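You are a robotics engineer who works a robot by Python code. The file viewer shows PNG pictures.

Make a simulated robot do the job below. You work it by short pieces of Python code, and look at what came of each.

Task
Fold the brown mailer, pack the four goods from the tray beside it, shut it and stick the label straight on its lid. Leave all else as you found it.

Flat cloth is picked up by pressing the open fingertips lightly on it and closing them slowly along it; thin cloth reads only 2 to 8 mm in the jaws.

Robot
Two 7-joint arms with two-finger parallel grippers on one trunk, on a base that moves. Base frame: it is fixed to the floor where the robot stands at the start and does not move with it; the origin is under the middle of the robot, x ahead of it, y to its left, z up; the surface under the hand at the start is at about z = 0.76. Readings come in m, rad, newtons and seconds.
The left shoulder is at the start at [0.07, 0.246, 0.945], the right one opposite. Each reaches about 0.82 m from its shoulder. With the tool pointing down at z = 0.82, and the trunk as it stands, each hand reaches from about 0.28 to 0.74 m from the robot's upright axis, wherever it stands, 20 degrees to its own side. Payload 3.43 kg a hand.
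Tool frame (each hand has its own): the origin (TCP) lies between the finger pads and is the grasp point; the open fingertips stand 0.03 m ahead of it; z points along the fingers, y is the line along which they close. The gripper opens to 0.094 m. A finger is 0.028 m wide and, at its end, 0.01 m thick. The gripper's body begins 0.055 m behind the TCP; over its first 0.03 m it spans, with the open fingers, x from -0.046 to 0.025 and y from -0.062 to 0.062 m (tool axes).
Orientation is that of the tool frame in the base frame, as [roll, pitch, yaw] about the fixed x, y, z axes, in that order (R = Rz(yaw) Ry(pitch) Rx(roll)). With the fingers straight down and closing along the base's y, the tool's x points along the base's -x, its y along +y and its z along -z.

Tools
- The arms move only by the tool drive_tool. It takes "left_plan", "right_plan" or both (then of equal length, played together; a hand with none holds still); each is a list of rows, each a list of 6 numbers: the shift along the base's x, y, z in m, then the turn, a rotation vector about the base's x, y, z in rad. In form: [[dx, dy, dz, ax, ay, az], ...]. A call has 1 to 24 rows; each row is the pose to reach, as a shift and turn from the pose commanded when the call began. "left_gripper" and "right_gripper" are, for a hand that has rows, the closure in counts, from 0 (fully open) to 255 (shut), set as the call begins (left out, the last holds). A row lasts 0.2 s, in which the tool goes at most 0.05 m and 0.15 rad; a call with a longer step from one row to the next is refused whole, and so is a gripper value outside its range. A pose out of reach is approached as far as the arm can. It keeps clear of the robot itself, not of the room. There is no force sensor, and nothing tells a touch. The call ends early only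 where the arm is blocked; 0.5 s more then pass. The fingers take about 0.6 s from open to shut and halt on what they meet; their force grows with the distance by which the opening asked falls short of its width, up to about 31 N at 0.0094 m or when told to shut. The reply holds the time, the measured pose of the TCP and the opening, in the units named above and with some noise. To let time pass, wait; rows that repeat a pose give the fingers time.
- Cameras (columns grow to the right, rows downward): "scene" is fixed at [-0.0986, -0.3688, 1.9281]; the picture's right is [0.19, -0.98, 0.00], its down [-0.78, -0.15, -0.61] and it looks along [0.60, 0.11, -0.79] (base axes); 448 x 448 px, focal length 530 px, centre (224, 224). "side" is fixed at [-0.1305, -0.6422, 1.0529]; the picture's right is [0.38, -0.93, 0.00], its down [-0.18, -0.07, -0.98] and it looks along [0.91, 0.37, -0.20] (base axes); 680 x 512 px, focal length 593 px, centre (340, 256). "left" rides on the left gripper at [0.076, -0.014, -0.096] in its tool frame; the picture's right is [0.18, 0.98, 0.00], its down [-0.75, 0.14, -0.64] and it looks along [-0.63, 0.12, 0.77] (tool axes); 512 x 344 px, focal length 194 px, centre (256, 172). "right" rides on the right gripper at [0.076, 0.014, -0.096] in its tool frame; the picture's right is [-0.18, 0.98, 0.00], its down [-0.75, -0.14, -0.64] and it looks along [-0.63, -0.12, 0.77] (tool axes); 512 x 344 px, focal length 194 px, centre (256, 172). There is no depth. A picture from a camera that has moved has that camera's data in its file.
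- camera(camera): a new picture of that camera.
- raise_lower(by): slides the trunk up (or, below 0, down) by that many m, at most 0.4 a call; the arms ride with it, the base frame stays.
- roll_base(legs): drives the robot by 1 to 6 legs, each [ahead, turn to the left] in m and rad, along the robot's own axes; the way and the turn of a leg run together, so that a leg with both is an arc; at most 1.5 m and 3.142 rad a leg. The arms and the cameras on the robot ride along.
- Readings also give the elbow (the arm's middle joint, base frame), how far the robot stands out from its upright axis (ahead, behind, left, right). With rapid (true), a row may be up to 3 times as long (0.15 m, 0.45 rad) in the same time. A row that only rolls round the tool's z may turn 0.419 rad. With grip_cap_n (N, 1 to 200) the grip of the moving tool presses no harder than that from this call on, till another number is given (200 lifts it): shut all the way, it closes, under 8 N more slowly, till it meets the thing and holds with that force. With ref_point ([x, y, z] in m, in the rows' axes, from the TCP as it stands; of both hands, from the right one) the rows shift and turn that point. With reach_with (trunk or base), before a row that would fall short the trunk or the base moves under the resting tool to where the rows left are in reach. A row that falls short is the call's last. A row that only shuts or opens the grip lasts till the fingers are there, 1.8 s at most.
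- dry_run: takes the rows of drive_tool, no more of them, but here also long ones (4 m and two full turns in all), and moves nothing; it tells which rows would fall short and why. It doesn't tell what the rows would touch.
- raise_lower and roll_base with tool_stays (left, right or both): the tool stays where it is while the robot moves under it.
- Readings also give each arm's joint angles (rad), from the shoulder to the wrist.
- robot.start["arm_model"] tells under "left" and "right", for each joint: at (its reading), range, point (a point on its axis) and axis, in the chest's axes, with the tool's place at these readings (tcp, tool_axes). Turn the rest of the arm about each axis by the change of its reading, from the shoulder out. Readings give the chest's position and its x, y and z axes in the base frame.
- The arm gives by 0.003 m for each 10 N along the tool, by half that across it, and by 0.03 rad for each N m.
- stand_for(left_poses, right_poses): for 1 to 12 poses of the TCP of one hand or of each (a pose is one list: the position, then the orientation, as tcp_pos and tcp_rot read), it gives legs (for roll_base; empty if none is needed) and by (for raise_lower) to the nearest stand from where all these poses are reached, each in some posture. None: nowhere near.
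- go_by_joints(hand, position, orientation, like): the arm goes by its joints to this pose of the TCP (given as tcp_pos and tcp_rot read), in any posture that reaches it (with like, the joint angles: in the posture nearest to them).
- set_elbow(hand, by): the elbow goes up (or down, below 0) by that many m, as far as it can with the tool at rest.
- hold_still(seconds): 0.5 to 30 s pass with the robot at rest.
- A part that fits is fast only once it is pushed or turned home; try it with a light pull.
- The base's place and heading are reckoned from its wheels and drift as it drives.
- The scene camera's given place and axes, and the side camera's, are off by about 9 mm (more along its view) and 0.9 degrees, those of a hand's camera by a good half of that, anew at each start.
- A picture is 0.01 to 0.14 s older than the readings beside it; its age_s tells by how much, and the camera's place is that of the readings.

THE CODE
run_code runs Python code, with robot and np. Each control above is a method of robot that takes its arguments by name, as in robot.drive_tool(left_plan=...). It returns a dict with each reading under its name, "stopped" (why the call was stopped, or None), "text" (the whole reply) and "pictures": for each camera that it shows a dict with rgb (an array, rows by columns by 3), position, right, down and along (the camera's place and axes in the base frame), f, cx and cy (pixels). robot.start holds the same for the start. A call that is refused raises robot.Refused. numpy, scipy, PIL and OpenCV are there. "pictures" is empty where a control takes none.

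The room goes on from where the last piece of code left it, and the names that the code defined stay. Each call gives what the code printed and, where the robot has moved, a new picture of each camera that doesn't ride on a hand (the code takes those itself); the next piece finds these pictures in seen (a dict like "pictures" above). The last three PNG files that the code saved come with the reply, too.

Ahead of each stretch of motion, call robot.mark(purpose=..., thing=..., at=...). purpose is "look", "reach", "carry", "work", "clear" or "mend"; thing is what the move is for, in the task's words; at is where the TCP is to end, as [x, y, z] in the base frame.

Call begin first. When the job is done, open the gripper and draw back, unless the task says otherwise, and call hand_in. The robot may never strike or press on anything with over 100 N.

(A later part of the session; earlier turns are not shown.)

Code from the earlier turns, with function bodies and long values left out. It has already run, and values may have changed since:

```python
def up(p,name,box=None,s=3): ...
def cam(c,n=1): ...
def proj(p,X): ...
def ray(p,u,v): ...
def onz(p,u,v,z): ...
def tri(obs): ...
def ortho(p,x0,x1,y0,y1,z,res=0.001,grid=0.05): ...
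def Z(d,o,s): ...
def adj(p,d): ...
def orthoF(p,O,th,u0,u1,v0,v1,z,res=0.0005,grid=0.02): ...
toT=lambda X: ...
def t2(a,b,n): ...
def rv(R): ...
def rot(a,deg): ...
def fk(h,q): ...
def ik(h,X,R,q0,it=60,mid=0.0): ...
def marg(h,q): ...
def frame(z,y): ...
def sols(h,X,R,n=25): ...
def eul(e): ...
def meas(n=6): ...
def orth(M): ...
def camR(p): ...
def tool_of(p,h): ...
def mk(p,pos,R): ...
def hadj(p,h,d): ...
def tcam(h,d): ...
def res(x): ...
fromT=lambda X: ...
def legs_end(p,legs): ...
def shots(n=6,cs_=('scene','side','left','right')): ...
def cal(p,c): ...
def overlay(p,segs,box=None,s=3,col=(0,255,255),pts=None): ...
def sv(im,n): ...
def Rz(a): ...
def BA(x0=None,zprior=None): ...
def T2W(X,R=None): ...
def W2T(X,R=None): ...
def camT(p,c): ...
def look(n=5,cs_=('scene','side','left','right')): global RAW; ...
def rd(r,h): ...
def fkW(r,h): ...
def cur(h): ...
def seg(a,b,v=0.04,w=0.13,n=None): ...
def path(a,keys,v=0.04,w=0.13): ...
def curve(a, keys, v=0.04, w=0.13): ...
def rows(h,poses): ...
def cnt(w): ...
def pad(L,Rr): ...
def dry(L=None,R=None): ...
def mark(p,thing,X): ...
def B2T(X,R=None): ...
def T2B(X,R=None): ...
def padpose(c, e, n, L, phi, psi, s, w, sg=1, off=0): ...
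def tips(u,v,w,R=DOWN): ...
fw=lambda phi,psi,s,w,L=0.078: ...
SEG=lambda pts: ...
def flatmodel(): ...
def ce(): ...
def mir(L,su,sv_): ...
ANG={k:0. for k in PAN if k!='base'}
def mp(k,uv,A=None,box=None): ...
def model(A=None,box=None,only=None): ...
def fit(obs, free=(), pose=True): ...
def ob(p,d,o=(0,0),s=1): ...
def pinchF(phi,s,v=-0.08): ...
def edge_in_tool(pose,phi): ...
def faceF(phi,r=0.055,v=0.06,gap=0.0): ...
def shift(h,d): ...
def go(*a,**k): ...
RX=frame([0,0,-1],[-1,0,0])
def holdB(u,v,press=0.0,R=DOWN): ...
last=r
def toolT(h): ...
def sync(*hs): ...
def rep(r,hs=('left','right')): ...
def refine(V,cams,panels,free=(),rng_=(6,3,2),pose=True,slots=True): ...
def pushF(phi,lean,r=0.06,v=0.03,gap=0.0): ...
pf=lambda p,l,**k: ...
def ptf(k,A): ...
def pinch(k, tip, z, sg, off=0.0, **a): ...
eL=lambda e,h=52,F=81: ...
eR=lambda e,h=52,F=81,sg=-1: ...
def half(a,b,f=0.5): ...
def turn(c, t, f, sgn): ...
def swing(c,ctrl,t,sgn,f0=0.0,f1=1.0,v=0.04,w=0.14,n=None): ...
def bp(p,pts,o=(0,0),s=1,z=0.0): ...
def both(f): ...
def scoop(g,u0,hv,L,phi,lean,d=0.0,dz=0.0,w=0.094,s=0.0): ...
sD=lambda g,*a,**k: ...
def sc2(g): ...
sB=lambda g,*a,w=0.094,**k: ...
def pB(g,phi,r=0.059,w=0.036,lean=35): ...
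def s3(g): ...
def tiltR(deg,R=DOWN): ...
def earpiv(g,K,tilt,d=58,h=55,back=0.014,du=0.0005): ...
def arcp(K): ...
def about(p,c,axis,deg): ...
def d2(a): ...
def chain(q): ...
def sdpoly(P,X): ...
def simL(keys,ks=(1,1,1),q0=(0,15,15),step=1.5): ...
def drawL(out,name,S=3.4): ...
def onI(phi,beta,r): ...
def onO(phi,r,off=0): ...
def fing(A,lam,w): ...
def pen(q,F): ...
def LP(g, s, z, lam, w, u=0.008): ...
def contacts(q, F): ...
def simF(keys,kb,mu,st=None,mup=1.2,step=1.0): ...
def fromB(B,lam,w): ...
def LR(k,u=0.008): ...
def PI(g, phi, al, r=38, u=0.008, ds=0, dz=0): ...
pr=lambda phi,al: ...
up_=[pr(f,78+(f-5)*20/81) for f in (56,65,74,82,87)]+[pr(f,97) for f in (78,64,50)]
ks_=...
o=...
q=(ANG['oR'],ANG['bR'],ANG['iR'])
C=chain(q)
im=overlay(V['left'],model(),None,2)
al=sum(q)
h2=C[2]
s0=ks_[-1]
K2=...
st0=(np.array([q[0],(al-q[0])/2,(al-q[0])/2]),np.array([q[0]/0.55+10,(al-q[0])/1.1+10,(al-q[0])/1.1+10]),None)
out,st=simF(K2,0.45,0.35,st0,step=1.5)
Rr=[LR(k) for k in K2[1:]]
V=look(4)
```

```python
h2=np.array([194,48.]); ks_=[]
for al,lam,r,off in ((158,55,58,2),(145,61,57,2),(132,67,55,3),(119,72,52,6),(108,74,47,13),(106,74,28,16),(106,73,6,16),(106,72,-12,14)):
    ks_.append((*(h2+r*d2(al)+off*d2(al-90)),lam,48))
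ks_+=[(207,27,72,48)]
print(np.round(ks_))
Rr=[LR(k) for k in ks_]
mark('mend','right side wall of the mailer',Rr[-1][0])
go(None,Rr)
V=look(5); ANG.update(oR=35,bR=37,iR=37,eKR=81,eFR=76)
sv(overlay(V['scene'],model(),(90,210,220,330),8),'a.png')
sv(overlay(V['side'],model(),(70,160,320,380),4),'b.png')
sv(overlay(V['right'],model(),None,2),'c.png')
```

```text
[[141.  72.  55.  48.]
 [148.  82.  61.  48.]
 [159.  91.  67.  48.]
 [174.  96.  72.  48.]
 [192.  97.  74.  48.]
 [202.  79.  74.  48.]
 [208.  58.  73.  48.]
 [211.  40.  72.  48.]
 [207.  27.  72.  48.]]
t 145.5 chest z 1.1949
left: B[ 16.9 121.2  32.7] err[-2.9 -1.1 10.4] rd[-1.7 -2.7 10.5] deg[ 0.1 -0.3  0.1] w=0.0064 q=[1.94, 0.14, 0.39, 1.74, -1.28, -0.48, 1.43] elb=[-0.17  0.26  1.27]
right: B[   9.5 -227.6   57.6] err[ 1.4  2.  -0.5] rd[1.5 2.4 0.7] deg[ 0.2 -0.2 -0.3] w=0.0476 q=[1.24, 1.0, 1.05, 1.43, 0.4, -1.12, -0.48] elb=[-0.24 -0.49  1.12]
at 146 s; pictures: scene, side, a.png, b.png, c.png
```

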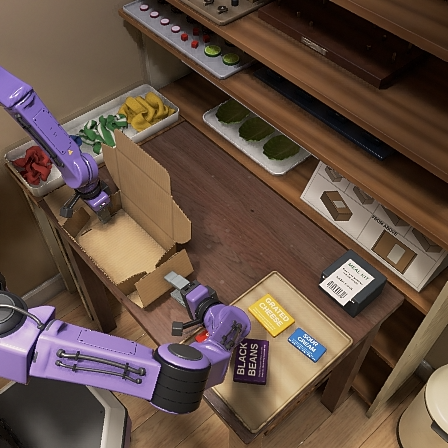

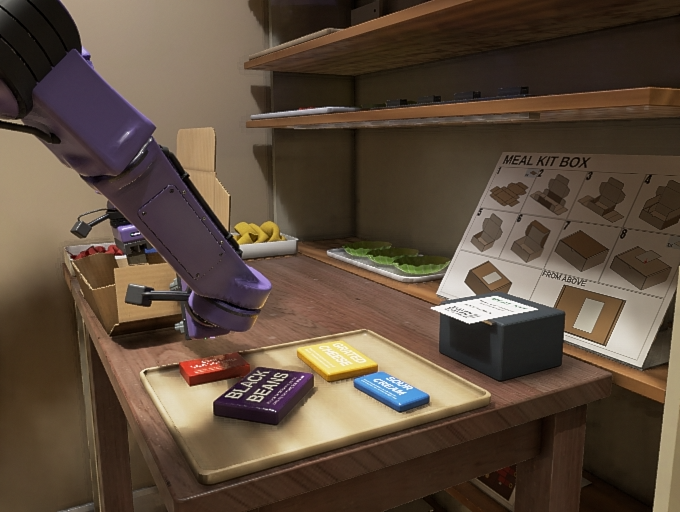

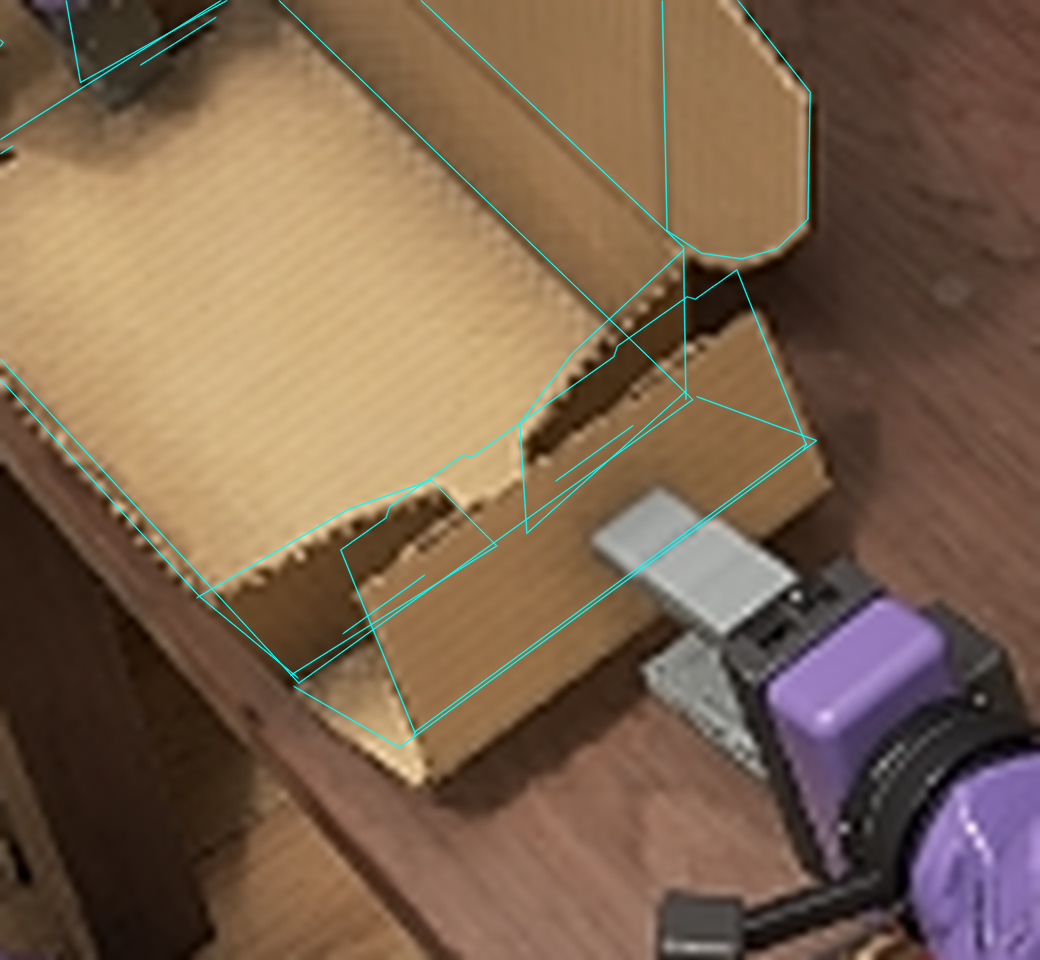

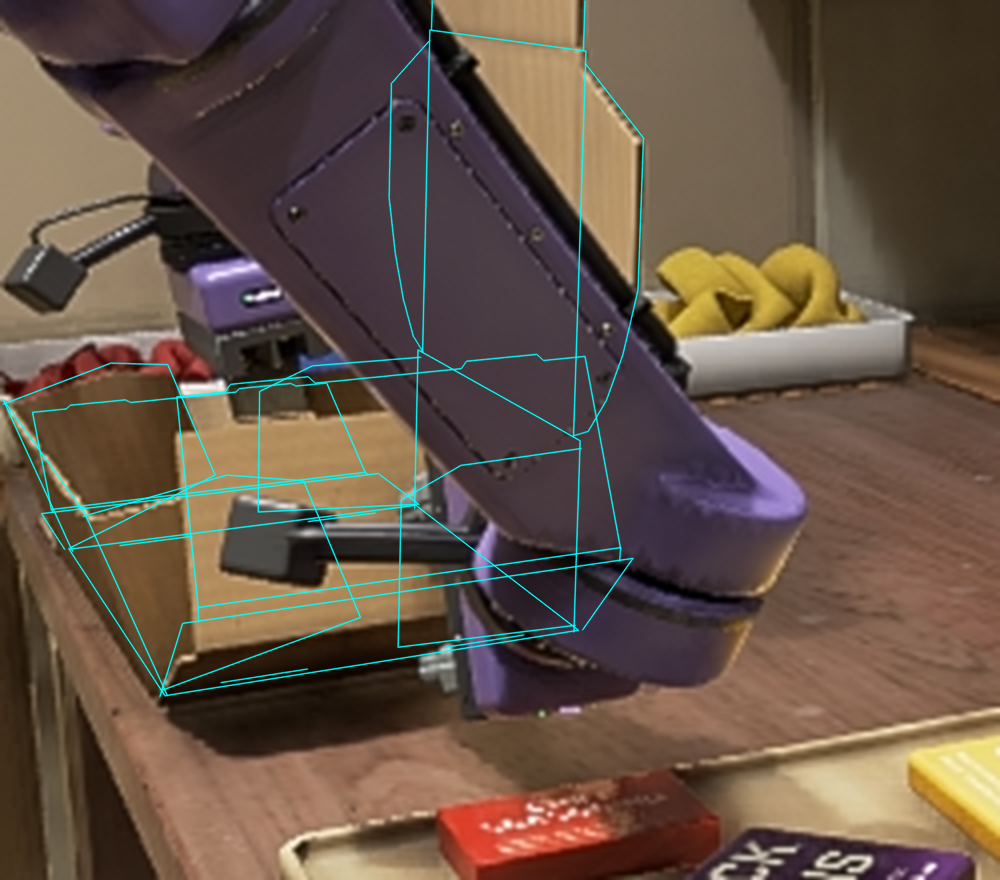

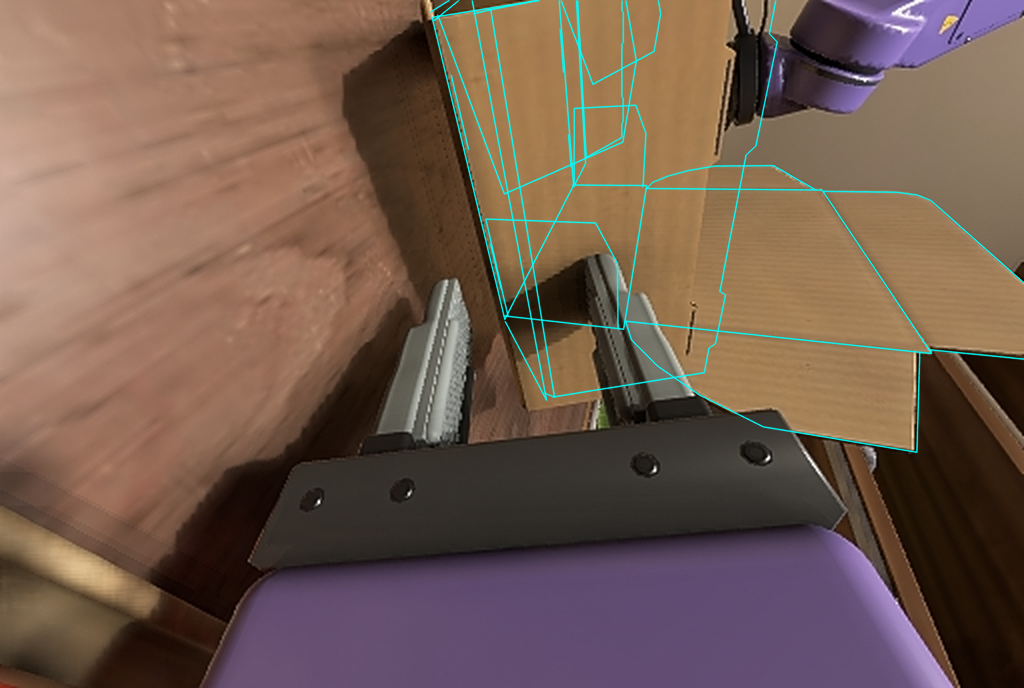

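```python
ks_=[(206,19.5,72,62),(196,20,72,62),(187,21,72,62),(184,22,72,62),(184,24,73,62),(*onO(28,67),74,62),(*onO(33,66),75,62),(*onO(39,65),75,62),(*onO(45,65),73,62)]
out,st=simF([(206.5,25.5,72,48)]+ks_,0.45,0.35,(np.array([27.7,40,40.]),np.array([60,83,83.]),None),step=2)
for s,qq,p in out: print('  ',s.round(0),qq.round(0),'beta',round(qq[1]+qq[2]),'tip',chain(qq)[3].round(0))
Rr=[LR(k) for k in ks_]
mark('work','right side wall of the mailer',Rr[-1][0])
go(None,Rr,rw=0.062)
V=look(5); ANG.update(oR=45,bR=41,iR=40,eKR=83,eFR=76)
sv(overlay(V['scene'],model(),(90,210,220,330),8),'a.png')
sv(overlay(V['side'],model(),(70,160,320,380),4),'b.png')
sv(overlay(V['right'],model(),None,2),'c.png')
```

```text
[206.  20.  72.  62.] [28. 40. 40.] beta 81 tip [174. 113.]
   [196.  20.  72.  62.] [30. 45. 45.] beta 90 tip [157. 110.]
   [187.  21.  72.  62.] [34. 48. 47.] beta 96 tip [143. 108.]
   [184.  22.  72.  62.] [36. 49. 48.] beta 96 tip [139. 107.]
   [184.  24.  73.  62.] [37. 47. 46.] beta 93 tip [142. 111.]
   [184.  29.  74.  62.] [35. 45. 44.] beta 89 tip [150. 113.]
   [181.  34.  75.  62.] [34. 45. 44.] beta 90 tip [151. 112.]
   [176.  39.  75.  62.] [39. 42. 43.] beta 85 tip [145. 118.]
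   [171.  44.  73.  62.] [45. 40. 40.] beta 81 tip [138. 123.]
t 148.0 chest z 1.195
left: B[ 16.9 121.2  32.7] err[-2.9 -1.1 10.4] rd[-1.7 -2.7 10.5] deg[ 0.1 -0.3  0.1] w=0.0064 q=[1.94, 0.14, 0.39, 1.74, -1.28, -0.48, 1.43] elb=[-0.17  0.26  1.27]
right: B[   7.8 -192.8   82. ] err[-0.2 -0.4  0.8] rd[-0.6  0.6  0.6] deg[-0.   0.1 -0.4] w=0.0617 q=[1.3, 1.0, 1.04, 1.54, 0.37, -1.0, -0.48] elb=[-0.23 -0.5   1.13]
at 148 s; pictures: scene, side, a.png, b.png, c.png
```

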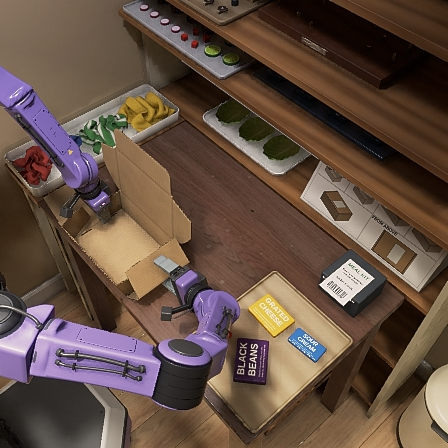

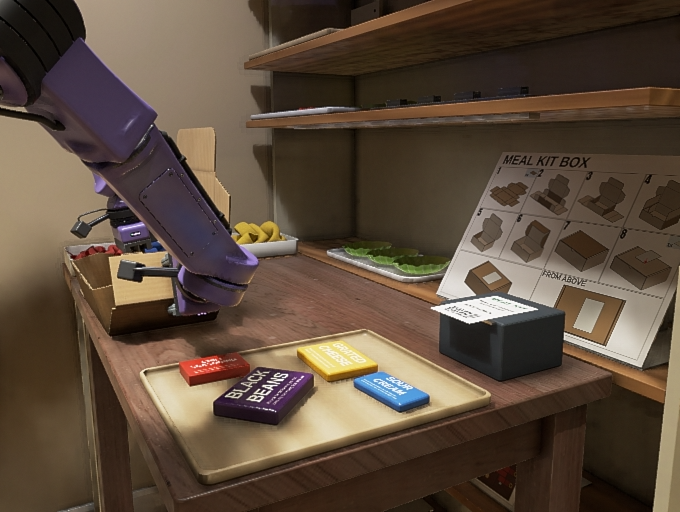

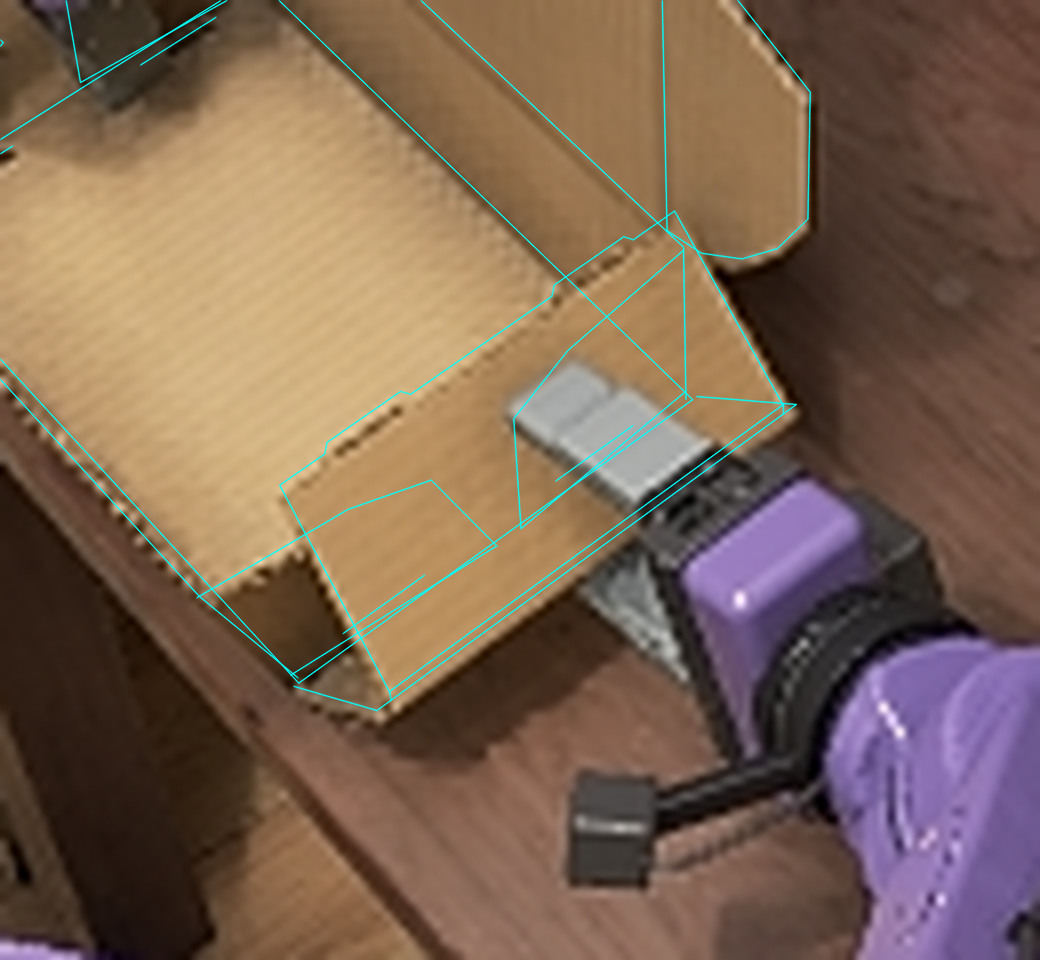

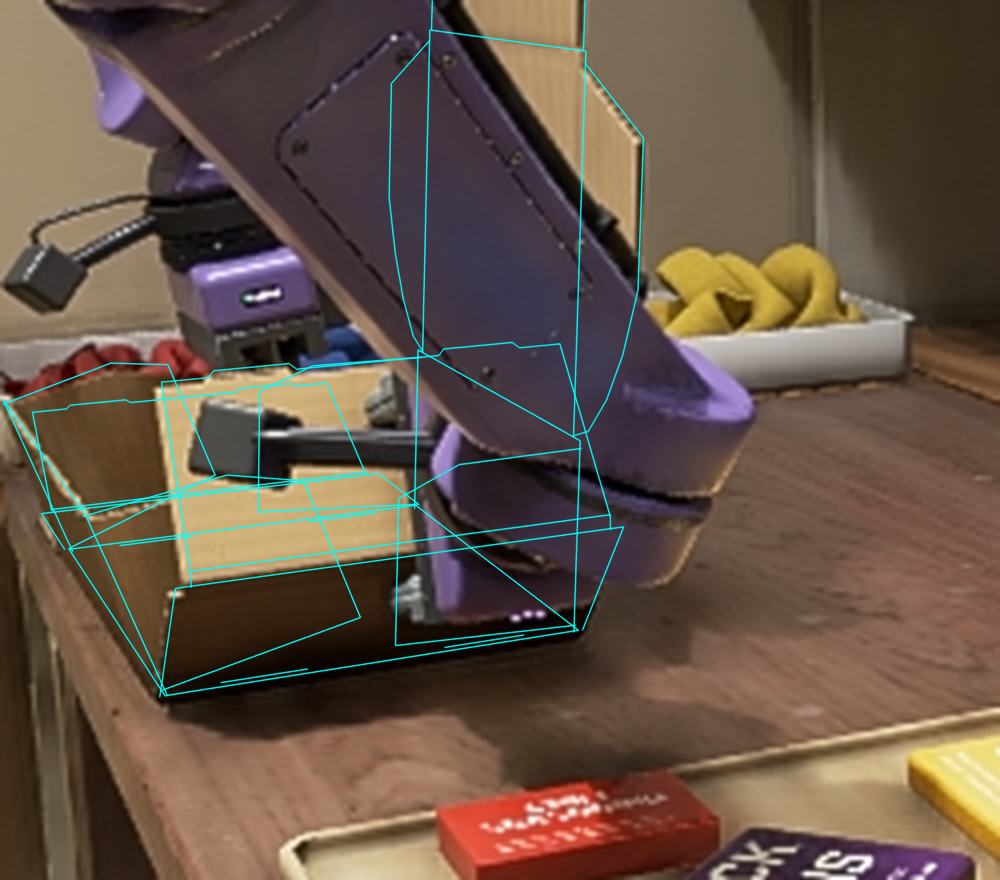

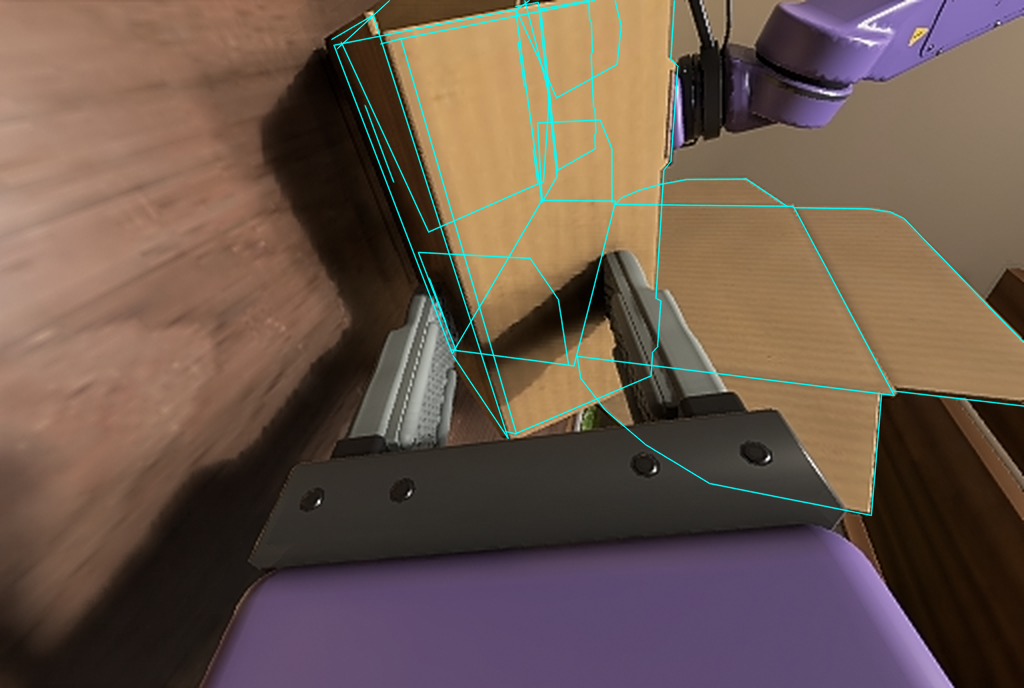

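```python
ks_=[(*onO(52,64),71,48),(*onO(60,64),66,48),(*onO(68,64),60,48),(*onO(75,64),54,48),(*onO(81,64),48,48),(*onO(86,64),41,48),(*onO(89,64),34,48),(*onO(89.5,63),26,48),(*onO(89.5,62),18,48),(*onO(89.5,61),10,48),(*onO(89.5,58),2,48)]
Rr=[LP(-1,k[0]+1,k[1]-1,k[2],k[3]) for k in ks_]
go(None,Rr,rw=0.048)
V=look(5); ANG.update(oR=89.5,bR=62,iR=58,eKR=89,eFR=89,F=80)
sv(overlay(V['scene'],model(),(90,210,220,330),8),'a.png')
sv(overlay(V['side'],model(),(70,160,320,380),4),'b.png')
sv(overlay(V['right'],model(),None,2),'c.png')
```

```text
NOTE ['stopped in row 11 (right hand): the arm was blocked; the commanded pose is now the measured one']
STOPPED stopped in row 11 (right hand): the arm was blocked; the commanded pose is now the measured one
left: B[ 20.4 122.   32.4] err[ 0.5 -0.2 10.1] rd[ 1.7  0.5 10.1] deg[-0.1 -0.   0.4] w=0.0064 q=[1.94, 0.15, 0.4, 1.74, -1.26, -0.49, 1.4] elb=[-0.17  0.27  1.27]
right: B[  13.2 -112.3  112.1] err[ 5.4 -7.9 25.6] rd[ 7.4 -8.5 25.1] deg[ 8.4 -0.2 -0. ] w=0.0478 q=[2.22, -0.04, 0.32, 1.83, -0.02, -0.43, 0.48] elb=[-0.17 -0.24  1.35]
Traceback (most recent call last):
  File "code85", line 4, in <module>
    go(None,Rr,rw=0.048)
    ~~^^^^^^^^^^^^^^^^^^
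  File "code26", line 9, in go
    with contextlib.redirect_stdout(buf): r=_go(*a,**k)
                                            ~~~^^^^^^^^
  File "code14", line 66, in go
    if r['stopped']: print('STOPPED',r['stopped']); rep(r); raise RuntimeError('stopped')
                                                            ^^^^^^^^^^^^^^^^^^^^^^^^^^^^^
RuntimeError: stopped
at 151 s; pictures: scene, side
```

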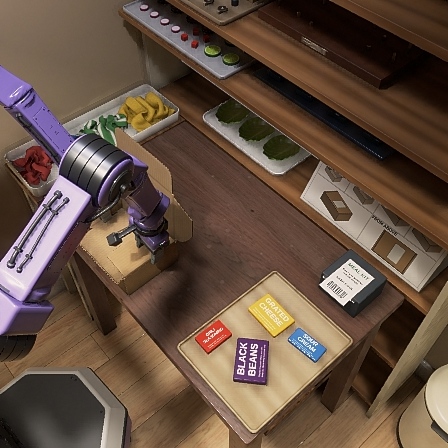

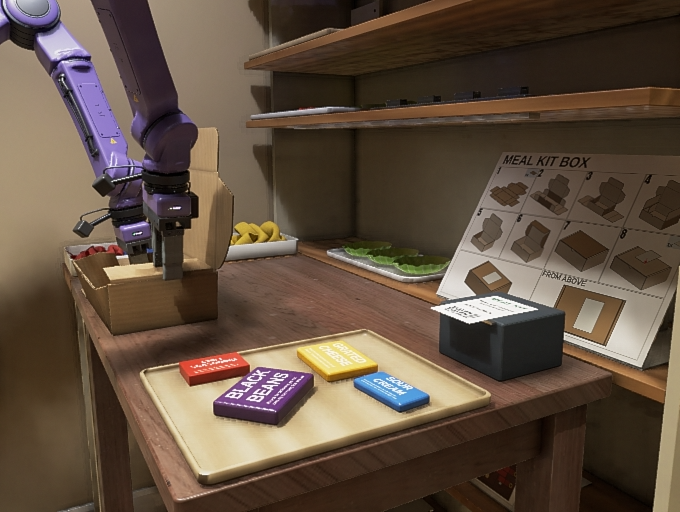

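```python
sync('right')
V=look(8); ANG.update(oR=88,bR=45,iR=42,eKR=89,eFR=89)
up(V['scene'],'a.png',(80,180,220,320),7)
up(V['side'],'b.png',(70,220,250,350),6)
im=np.vstack([overlay(V['left'],[],None,2),overlay(V['right'],[],None,2)]); sv(im,'c.png')
```

```text
at 151 s; pictures: a.png, b.png, c.png
```

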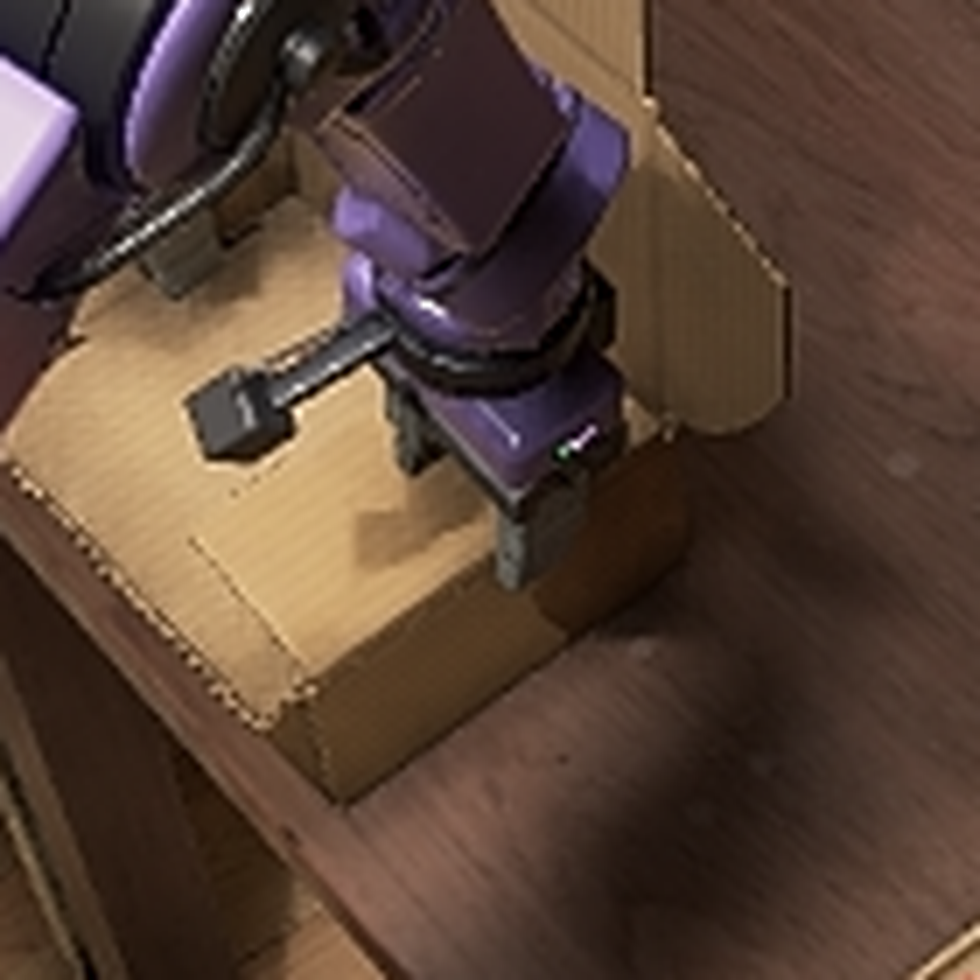

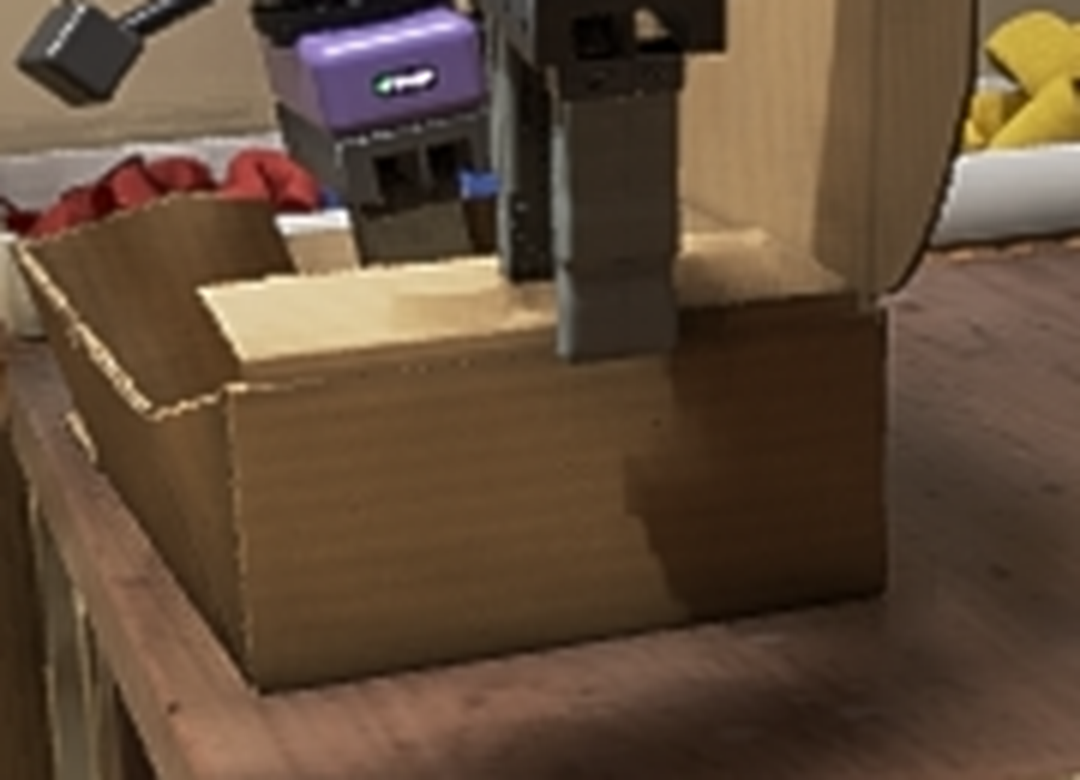

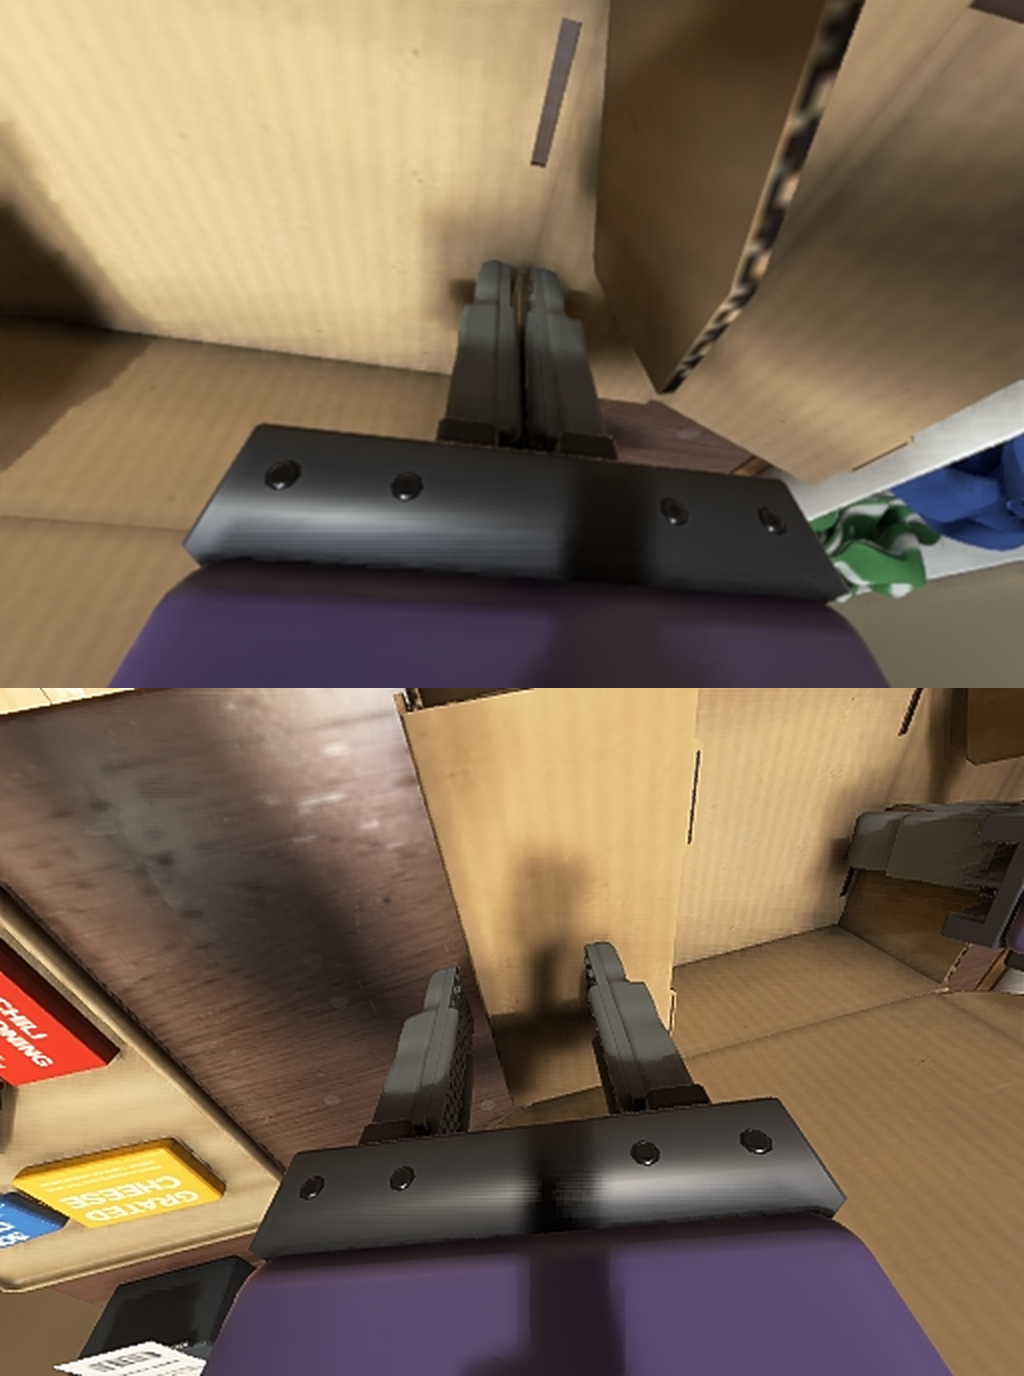

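```python
o=ob(V['left'],{'l1':(573,20),'l2':(538,166)},(0,0),2)+ob(V['side'],{('oR',(-82.3,-124.5)):(258,688),('oR',(82.3,-124.5)):(884,590)},(70,220),6)+ob(V['right'],{'l2':(903,736-688)},(0,0),2)
fit(o)
o=ob(V['side'],{('F',(-158.7,-121.8)):(156,413),('F',(-158.7,121.8)):(20,243),('oR',(-82.3,-204)):(228,388),('iR',(-74.6,-286)):(198,289),('iR',(-77,-210.5)):(243,361),('iR',(74.6,-286)):(765,232)},(70,220),6)
fit(o,free=['F','oR','bR','iR'],pose=False)
print(chain((ANG['oR'],ANG['bR'],ANG['iR'])).round(1))
rep(last)
sv(overlay(V['side'],model(),(70,220,250,350),6),'b.png')
im=np.vstack([overlay(V['left'],model(),None,2),overlay(V['right'],model(),None,2)]); sv(im,'c.png')
```

```text
BOX [-0.0457  0.0183] 1.31 {} res [-0.8, 1.1, -0.1, -0.6, -0.6, -0.5, 0.2, -0.9, 2.5, -1.6]
BOX [-0.0457  0.0183] 1.31 {'F': np.float64(73.8), 'oR': np.float64(87.9), 'bR': np.float64(45.1), 'iR': np.float64(44.0)} res [-1.3, -1.8, 0.3, -1.3, 0.6, -1.3, 1.6, 0.1, 1.3, 0.0, -1.1, -0.1]
[[124.5  -1.2]
 [127.5  78.6]
 [123.3  83.1]
 [ 47.9  87. ]]
left: B[ 16.9 121.4  32.4] err[ 0.5 -0.2 10.1] rd[ 1.7  0.5 10.1] deg[-0.1 -0.   0.4] w=0.0064 q=[1.94, 0.15, 0.4, 1.74, -1.26, -0.49, 1.4] elb=[-0.17  0.27  1.27]
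right: B[   9.5 -112.8  112.1] err[0. 0. 0.] rd[ 1.9 -0.7 -0.4] deg[ 0.  0. -0.] w=0.0478 q=[2.22, -0.04, 0.32, 1.83, -0.02, -0.43, 0.48] elb=[-0.17 -0.24  1.35]
at 151 s; pictures: b.png, c.png
```

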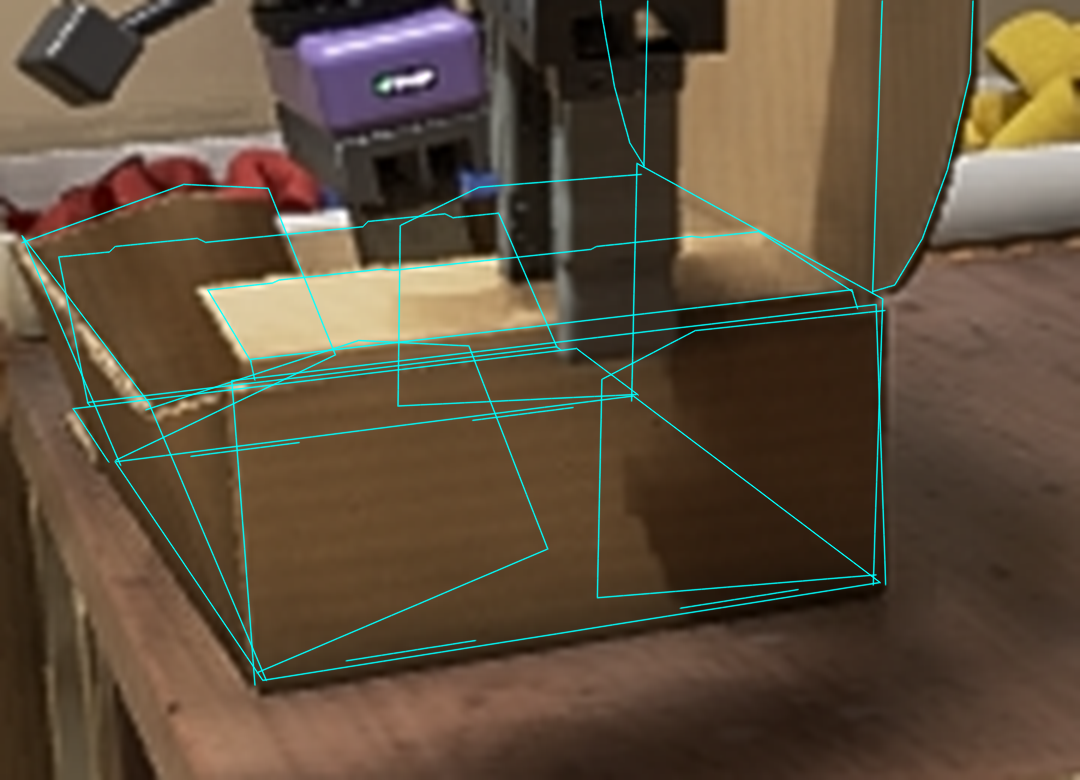

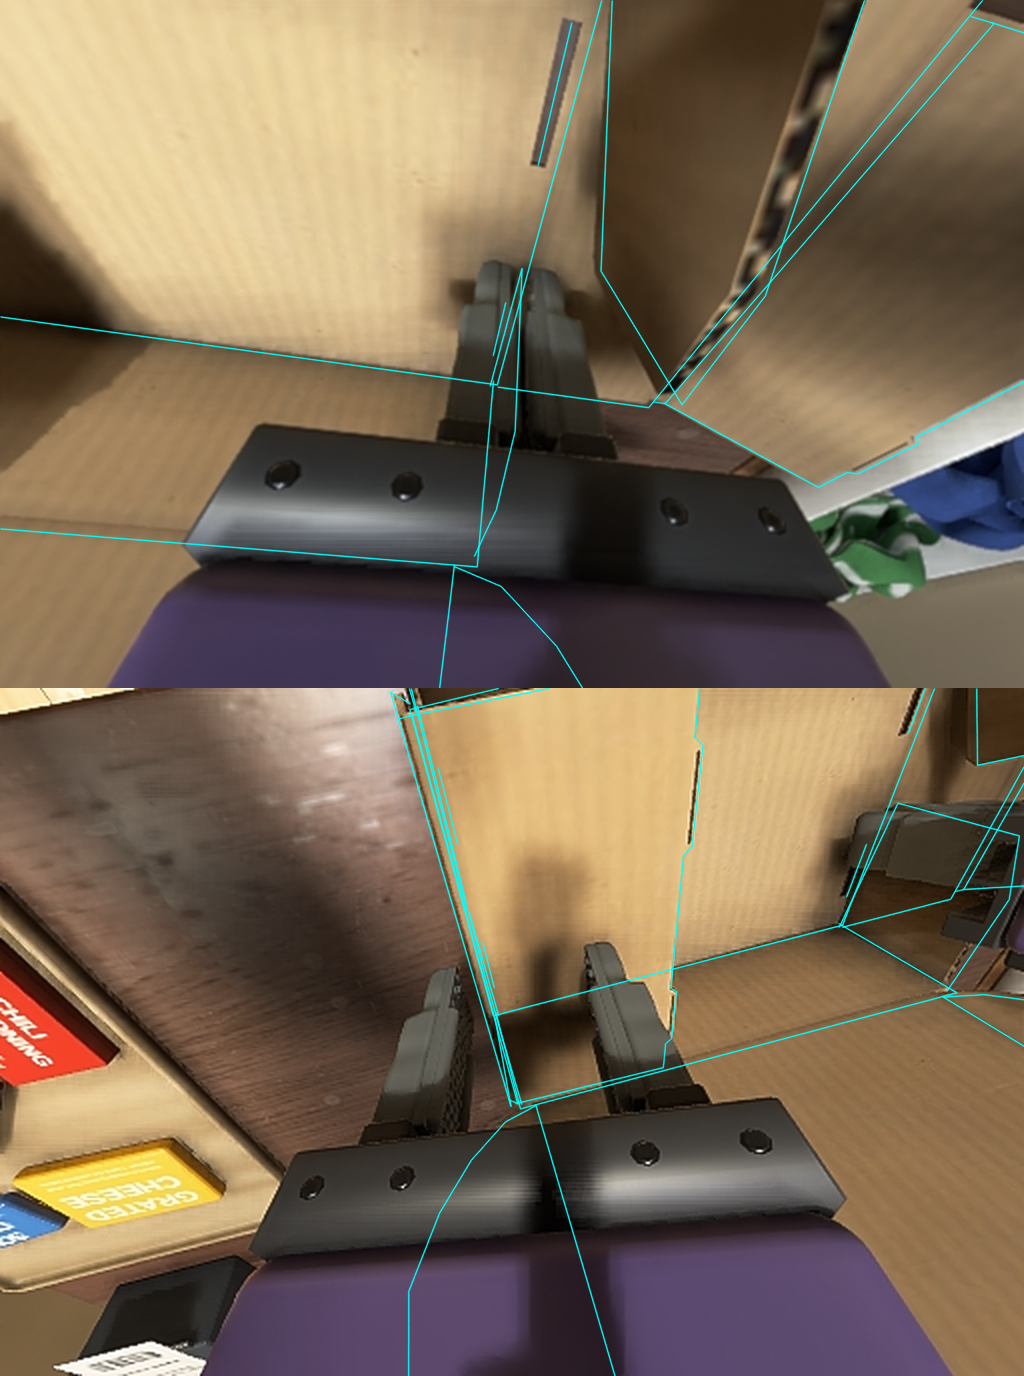

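```python
ks_=[fromB((83.6,86.5),15,48),fromB((84,86),20.5,48),fromB((84.3,85.4),26,48)]
print(np.round(ks_,1))
Rr=[LP(-1,*k,u=0.0095) for k in ks_]
mark('mend','right side wall of the mailer',Rr[-1][0])
go(None,Rr)
cl=cur('left'); XB,RB=T2B(*cl)
RXo=frame([0,0,-1],[1,0,0]); print(RXo,RX)
l1=B2T(XB+[0,0.004,0.105],RB)
for Rq in (RXo,RX):
    tg=tips(0.0,0.138,0.090,Rq)
    L=seg(cl,l1,v=0.04)+curve(l1,[B2T(T2B(l1[0])+[-0.01,0.008,0.012],half((0,RB),(0,Rq))),tg],w=0.14)
    dry(L,None)
V=look(4)
sv(overlay(V['side'],model(),(70,220,250,350),6),'b.png')
sv(overlay(V['right'],model(),None,2),'c.png')
```

```text
[[130.   74.1  15.   48. ]
 [129.   69.2  20.5  48. ]
 [127.4  64.4  26.   48. ]]
t 152.1 chest z 1.1946
left: B[ 16.9 121.3  32.4] err[ 0.6 -0.4 10.1] rd[ 1.7  0.5 10.1] deg[-0.  -0.   0.4] w=0.0064 q=[1.94, 0.15, 0.4, 1.74, -1.26, -0.49, 1.41] elb=[-0.17  0.27  1.27]
right: B[  10.2 -119.8  102.3] err[ 0.7 -0.7  0.4] rd[ 0.6  0.2 -0. ] deg[ 0.  -0.1  0.1] w=0.0481 q=[2.08, 0.31, 0.41, 1.84, -0.09, -0.35, 0.24] elb=[-0.15 -0.34  1.31]
[[-0.  1.  0.]
 [ 1.  0.  0.]
 [ 0.  0. -1.]] [[-0. -1.  0.]
 [-1.  0.  0.]
 [-0.  0. -1.]]
15 rows: every row is in reach
15 rows: every row is in reach
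at 152 s; pictures: scene, side, b.png, c.png
```

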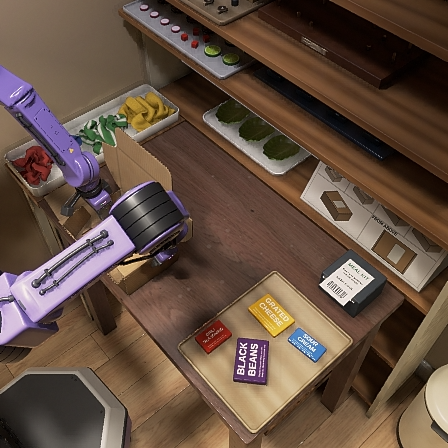

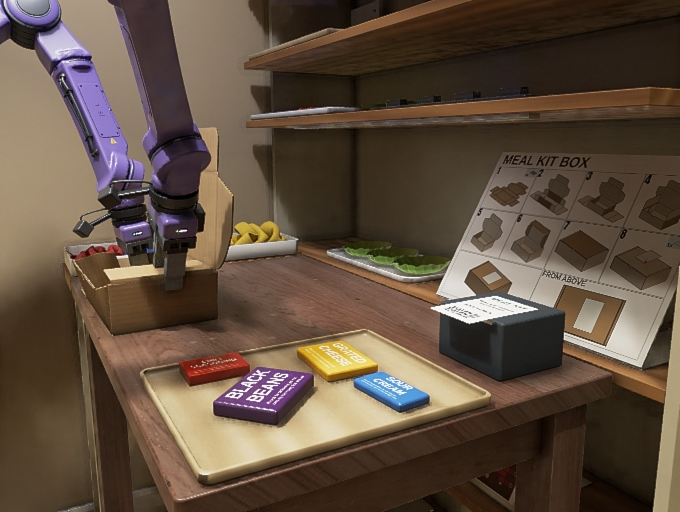

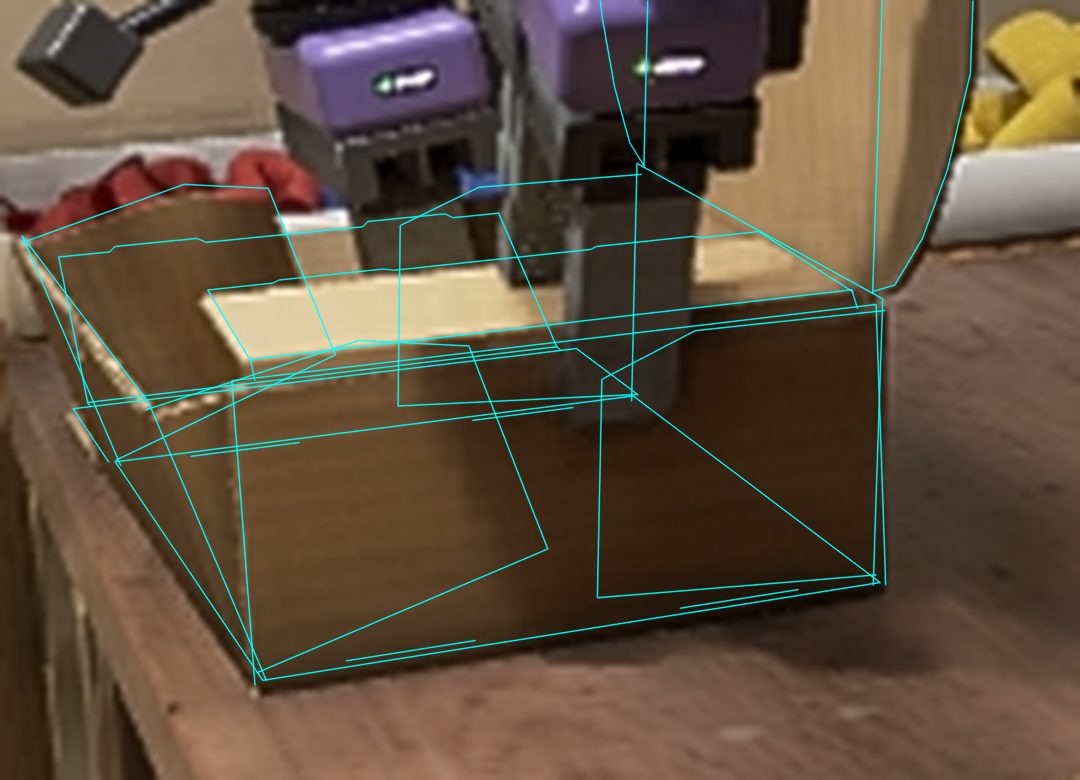

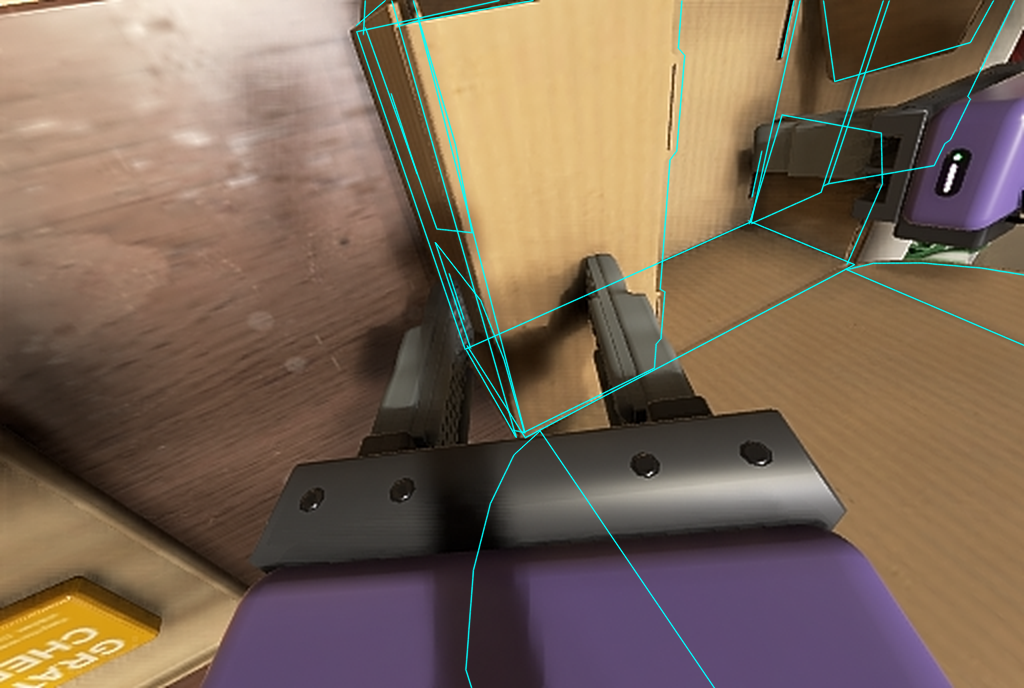

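```python
cl=cur('left'); XB,RB=T2B(*cl)
l0=B2T(XB+[0,0.003,0.011],RB); l1=B2T(XB+[0,0.008,0.108],RB)
tg=tips(0.0,0.138,0.090,RXo)
L=[l0,l0]+seg(l0,l1,v=0.035)+curve(l1,[B2T(T2B(l1[0])+[-0.01,0.006,0.012],half((0,RB),(0,RXo))),tg],w=0.145)
mark('mend','front and back wall of the mailer',tg[0])
go(L,None,lw=0.048)
V=look(6); ANG.update(K=75,eKL=78)
sv(overlay(V['side'],model(),(70,120,270,350),4.5),'b.png')
im=np.vstack([overlay(V['left'],model(),None,2),overlay(V['right'],model(),None,2)]); sv(im,'c.png')
```

```text
t 155.7 chest z 1.1936
left: B[  5.  138.2 126.1] err[5.  0.3 6.1] rd[ 4.  -0.   6.3] deg[ 0.2  0.2 -0.1] w=0.0477 q=[2.0, 0.56, 0.73, 1.86, -1.05, -1.07, -0.25] elb=[-0.21  0.37  1.28]
right: B[   9.2 -119.3  101.1] err[-0.3 -0.3 -0.7] rd[-0.3 -0.5 -1.6] deg[-0.2  0.1  0.2] w=0.0478 q=[2.08, 0.31, 0.41, 1.84, -0.09, -0.35, 0.24] elb=[-0.15 -0.34  1.31]
at 156 s; pictures: scene, side, b.png, c.png
```

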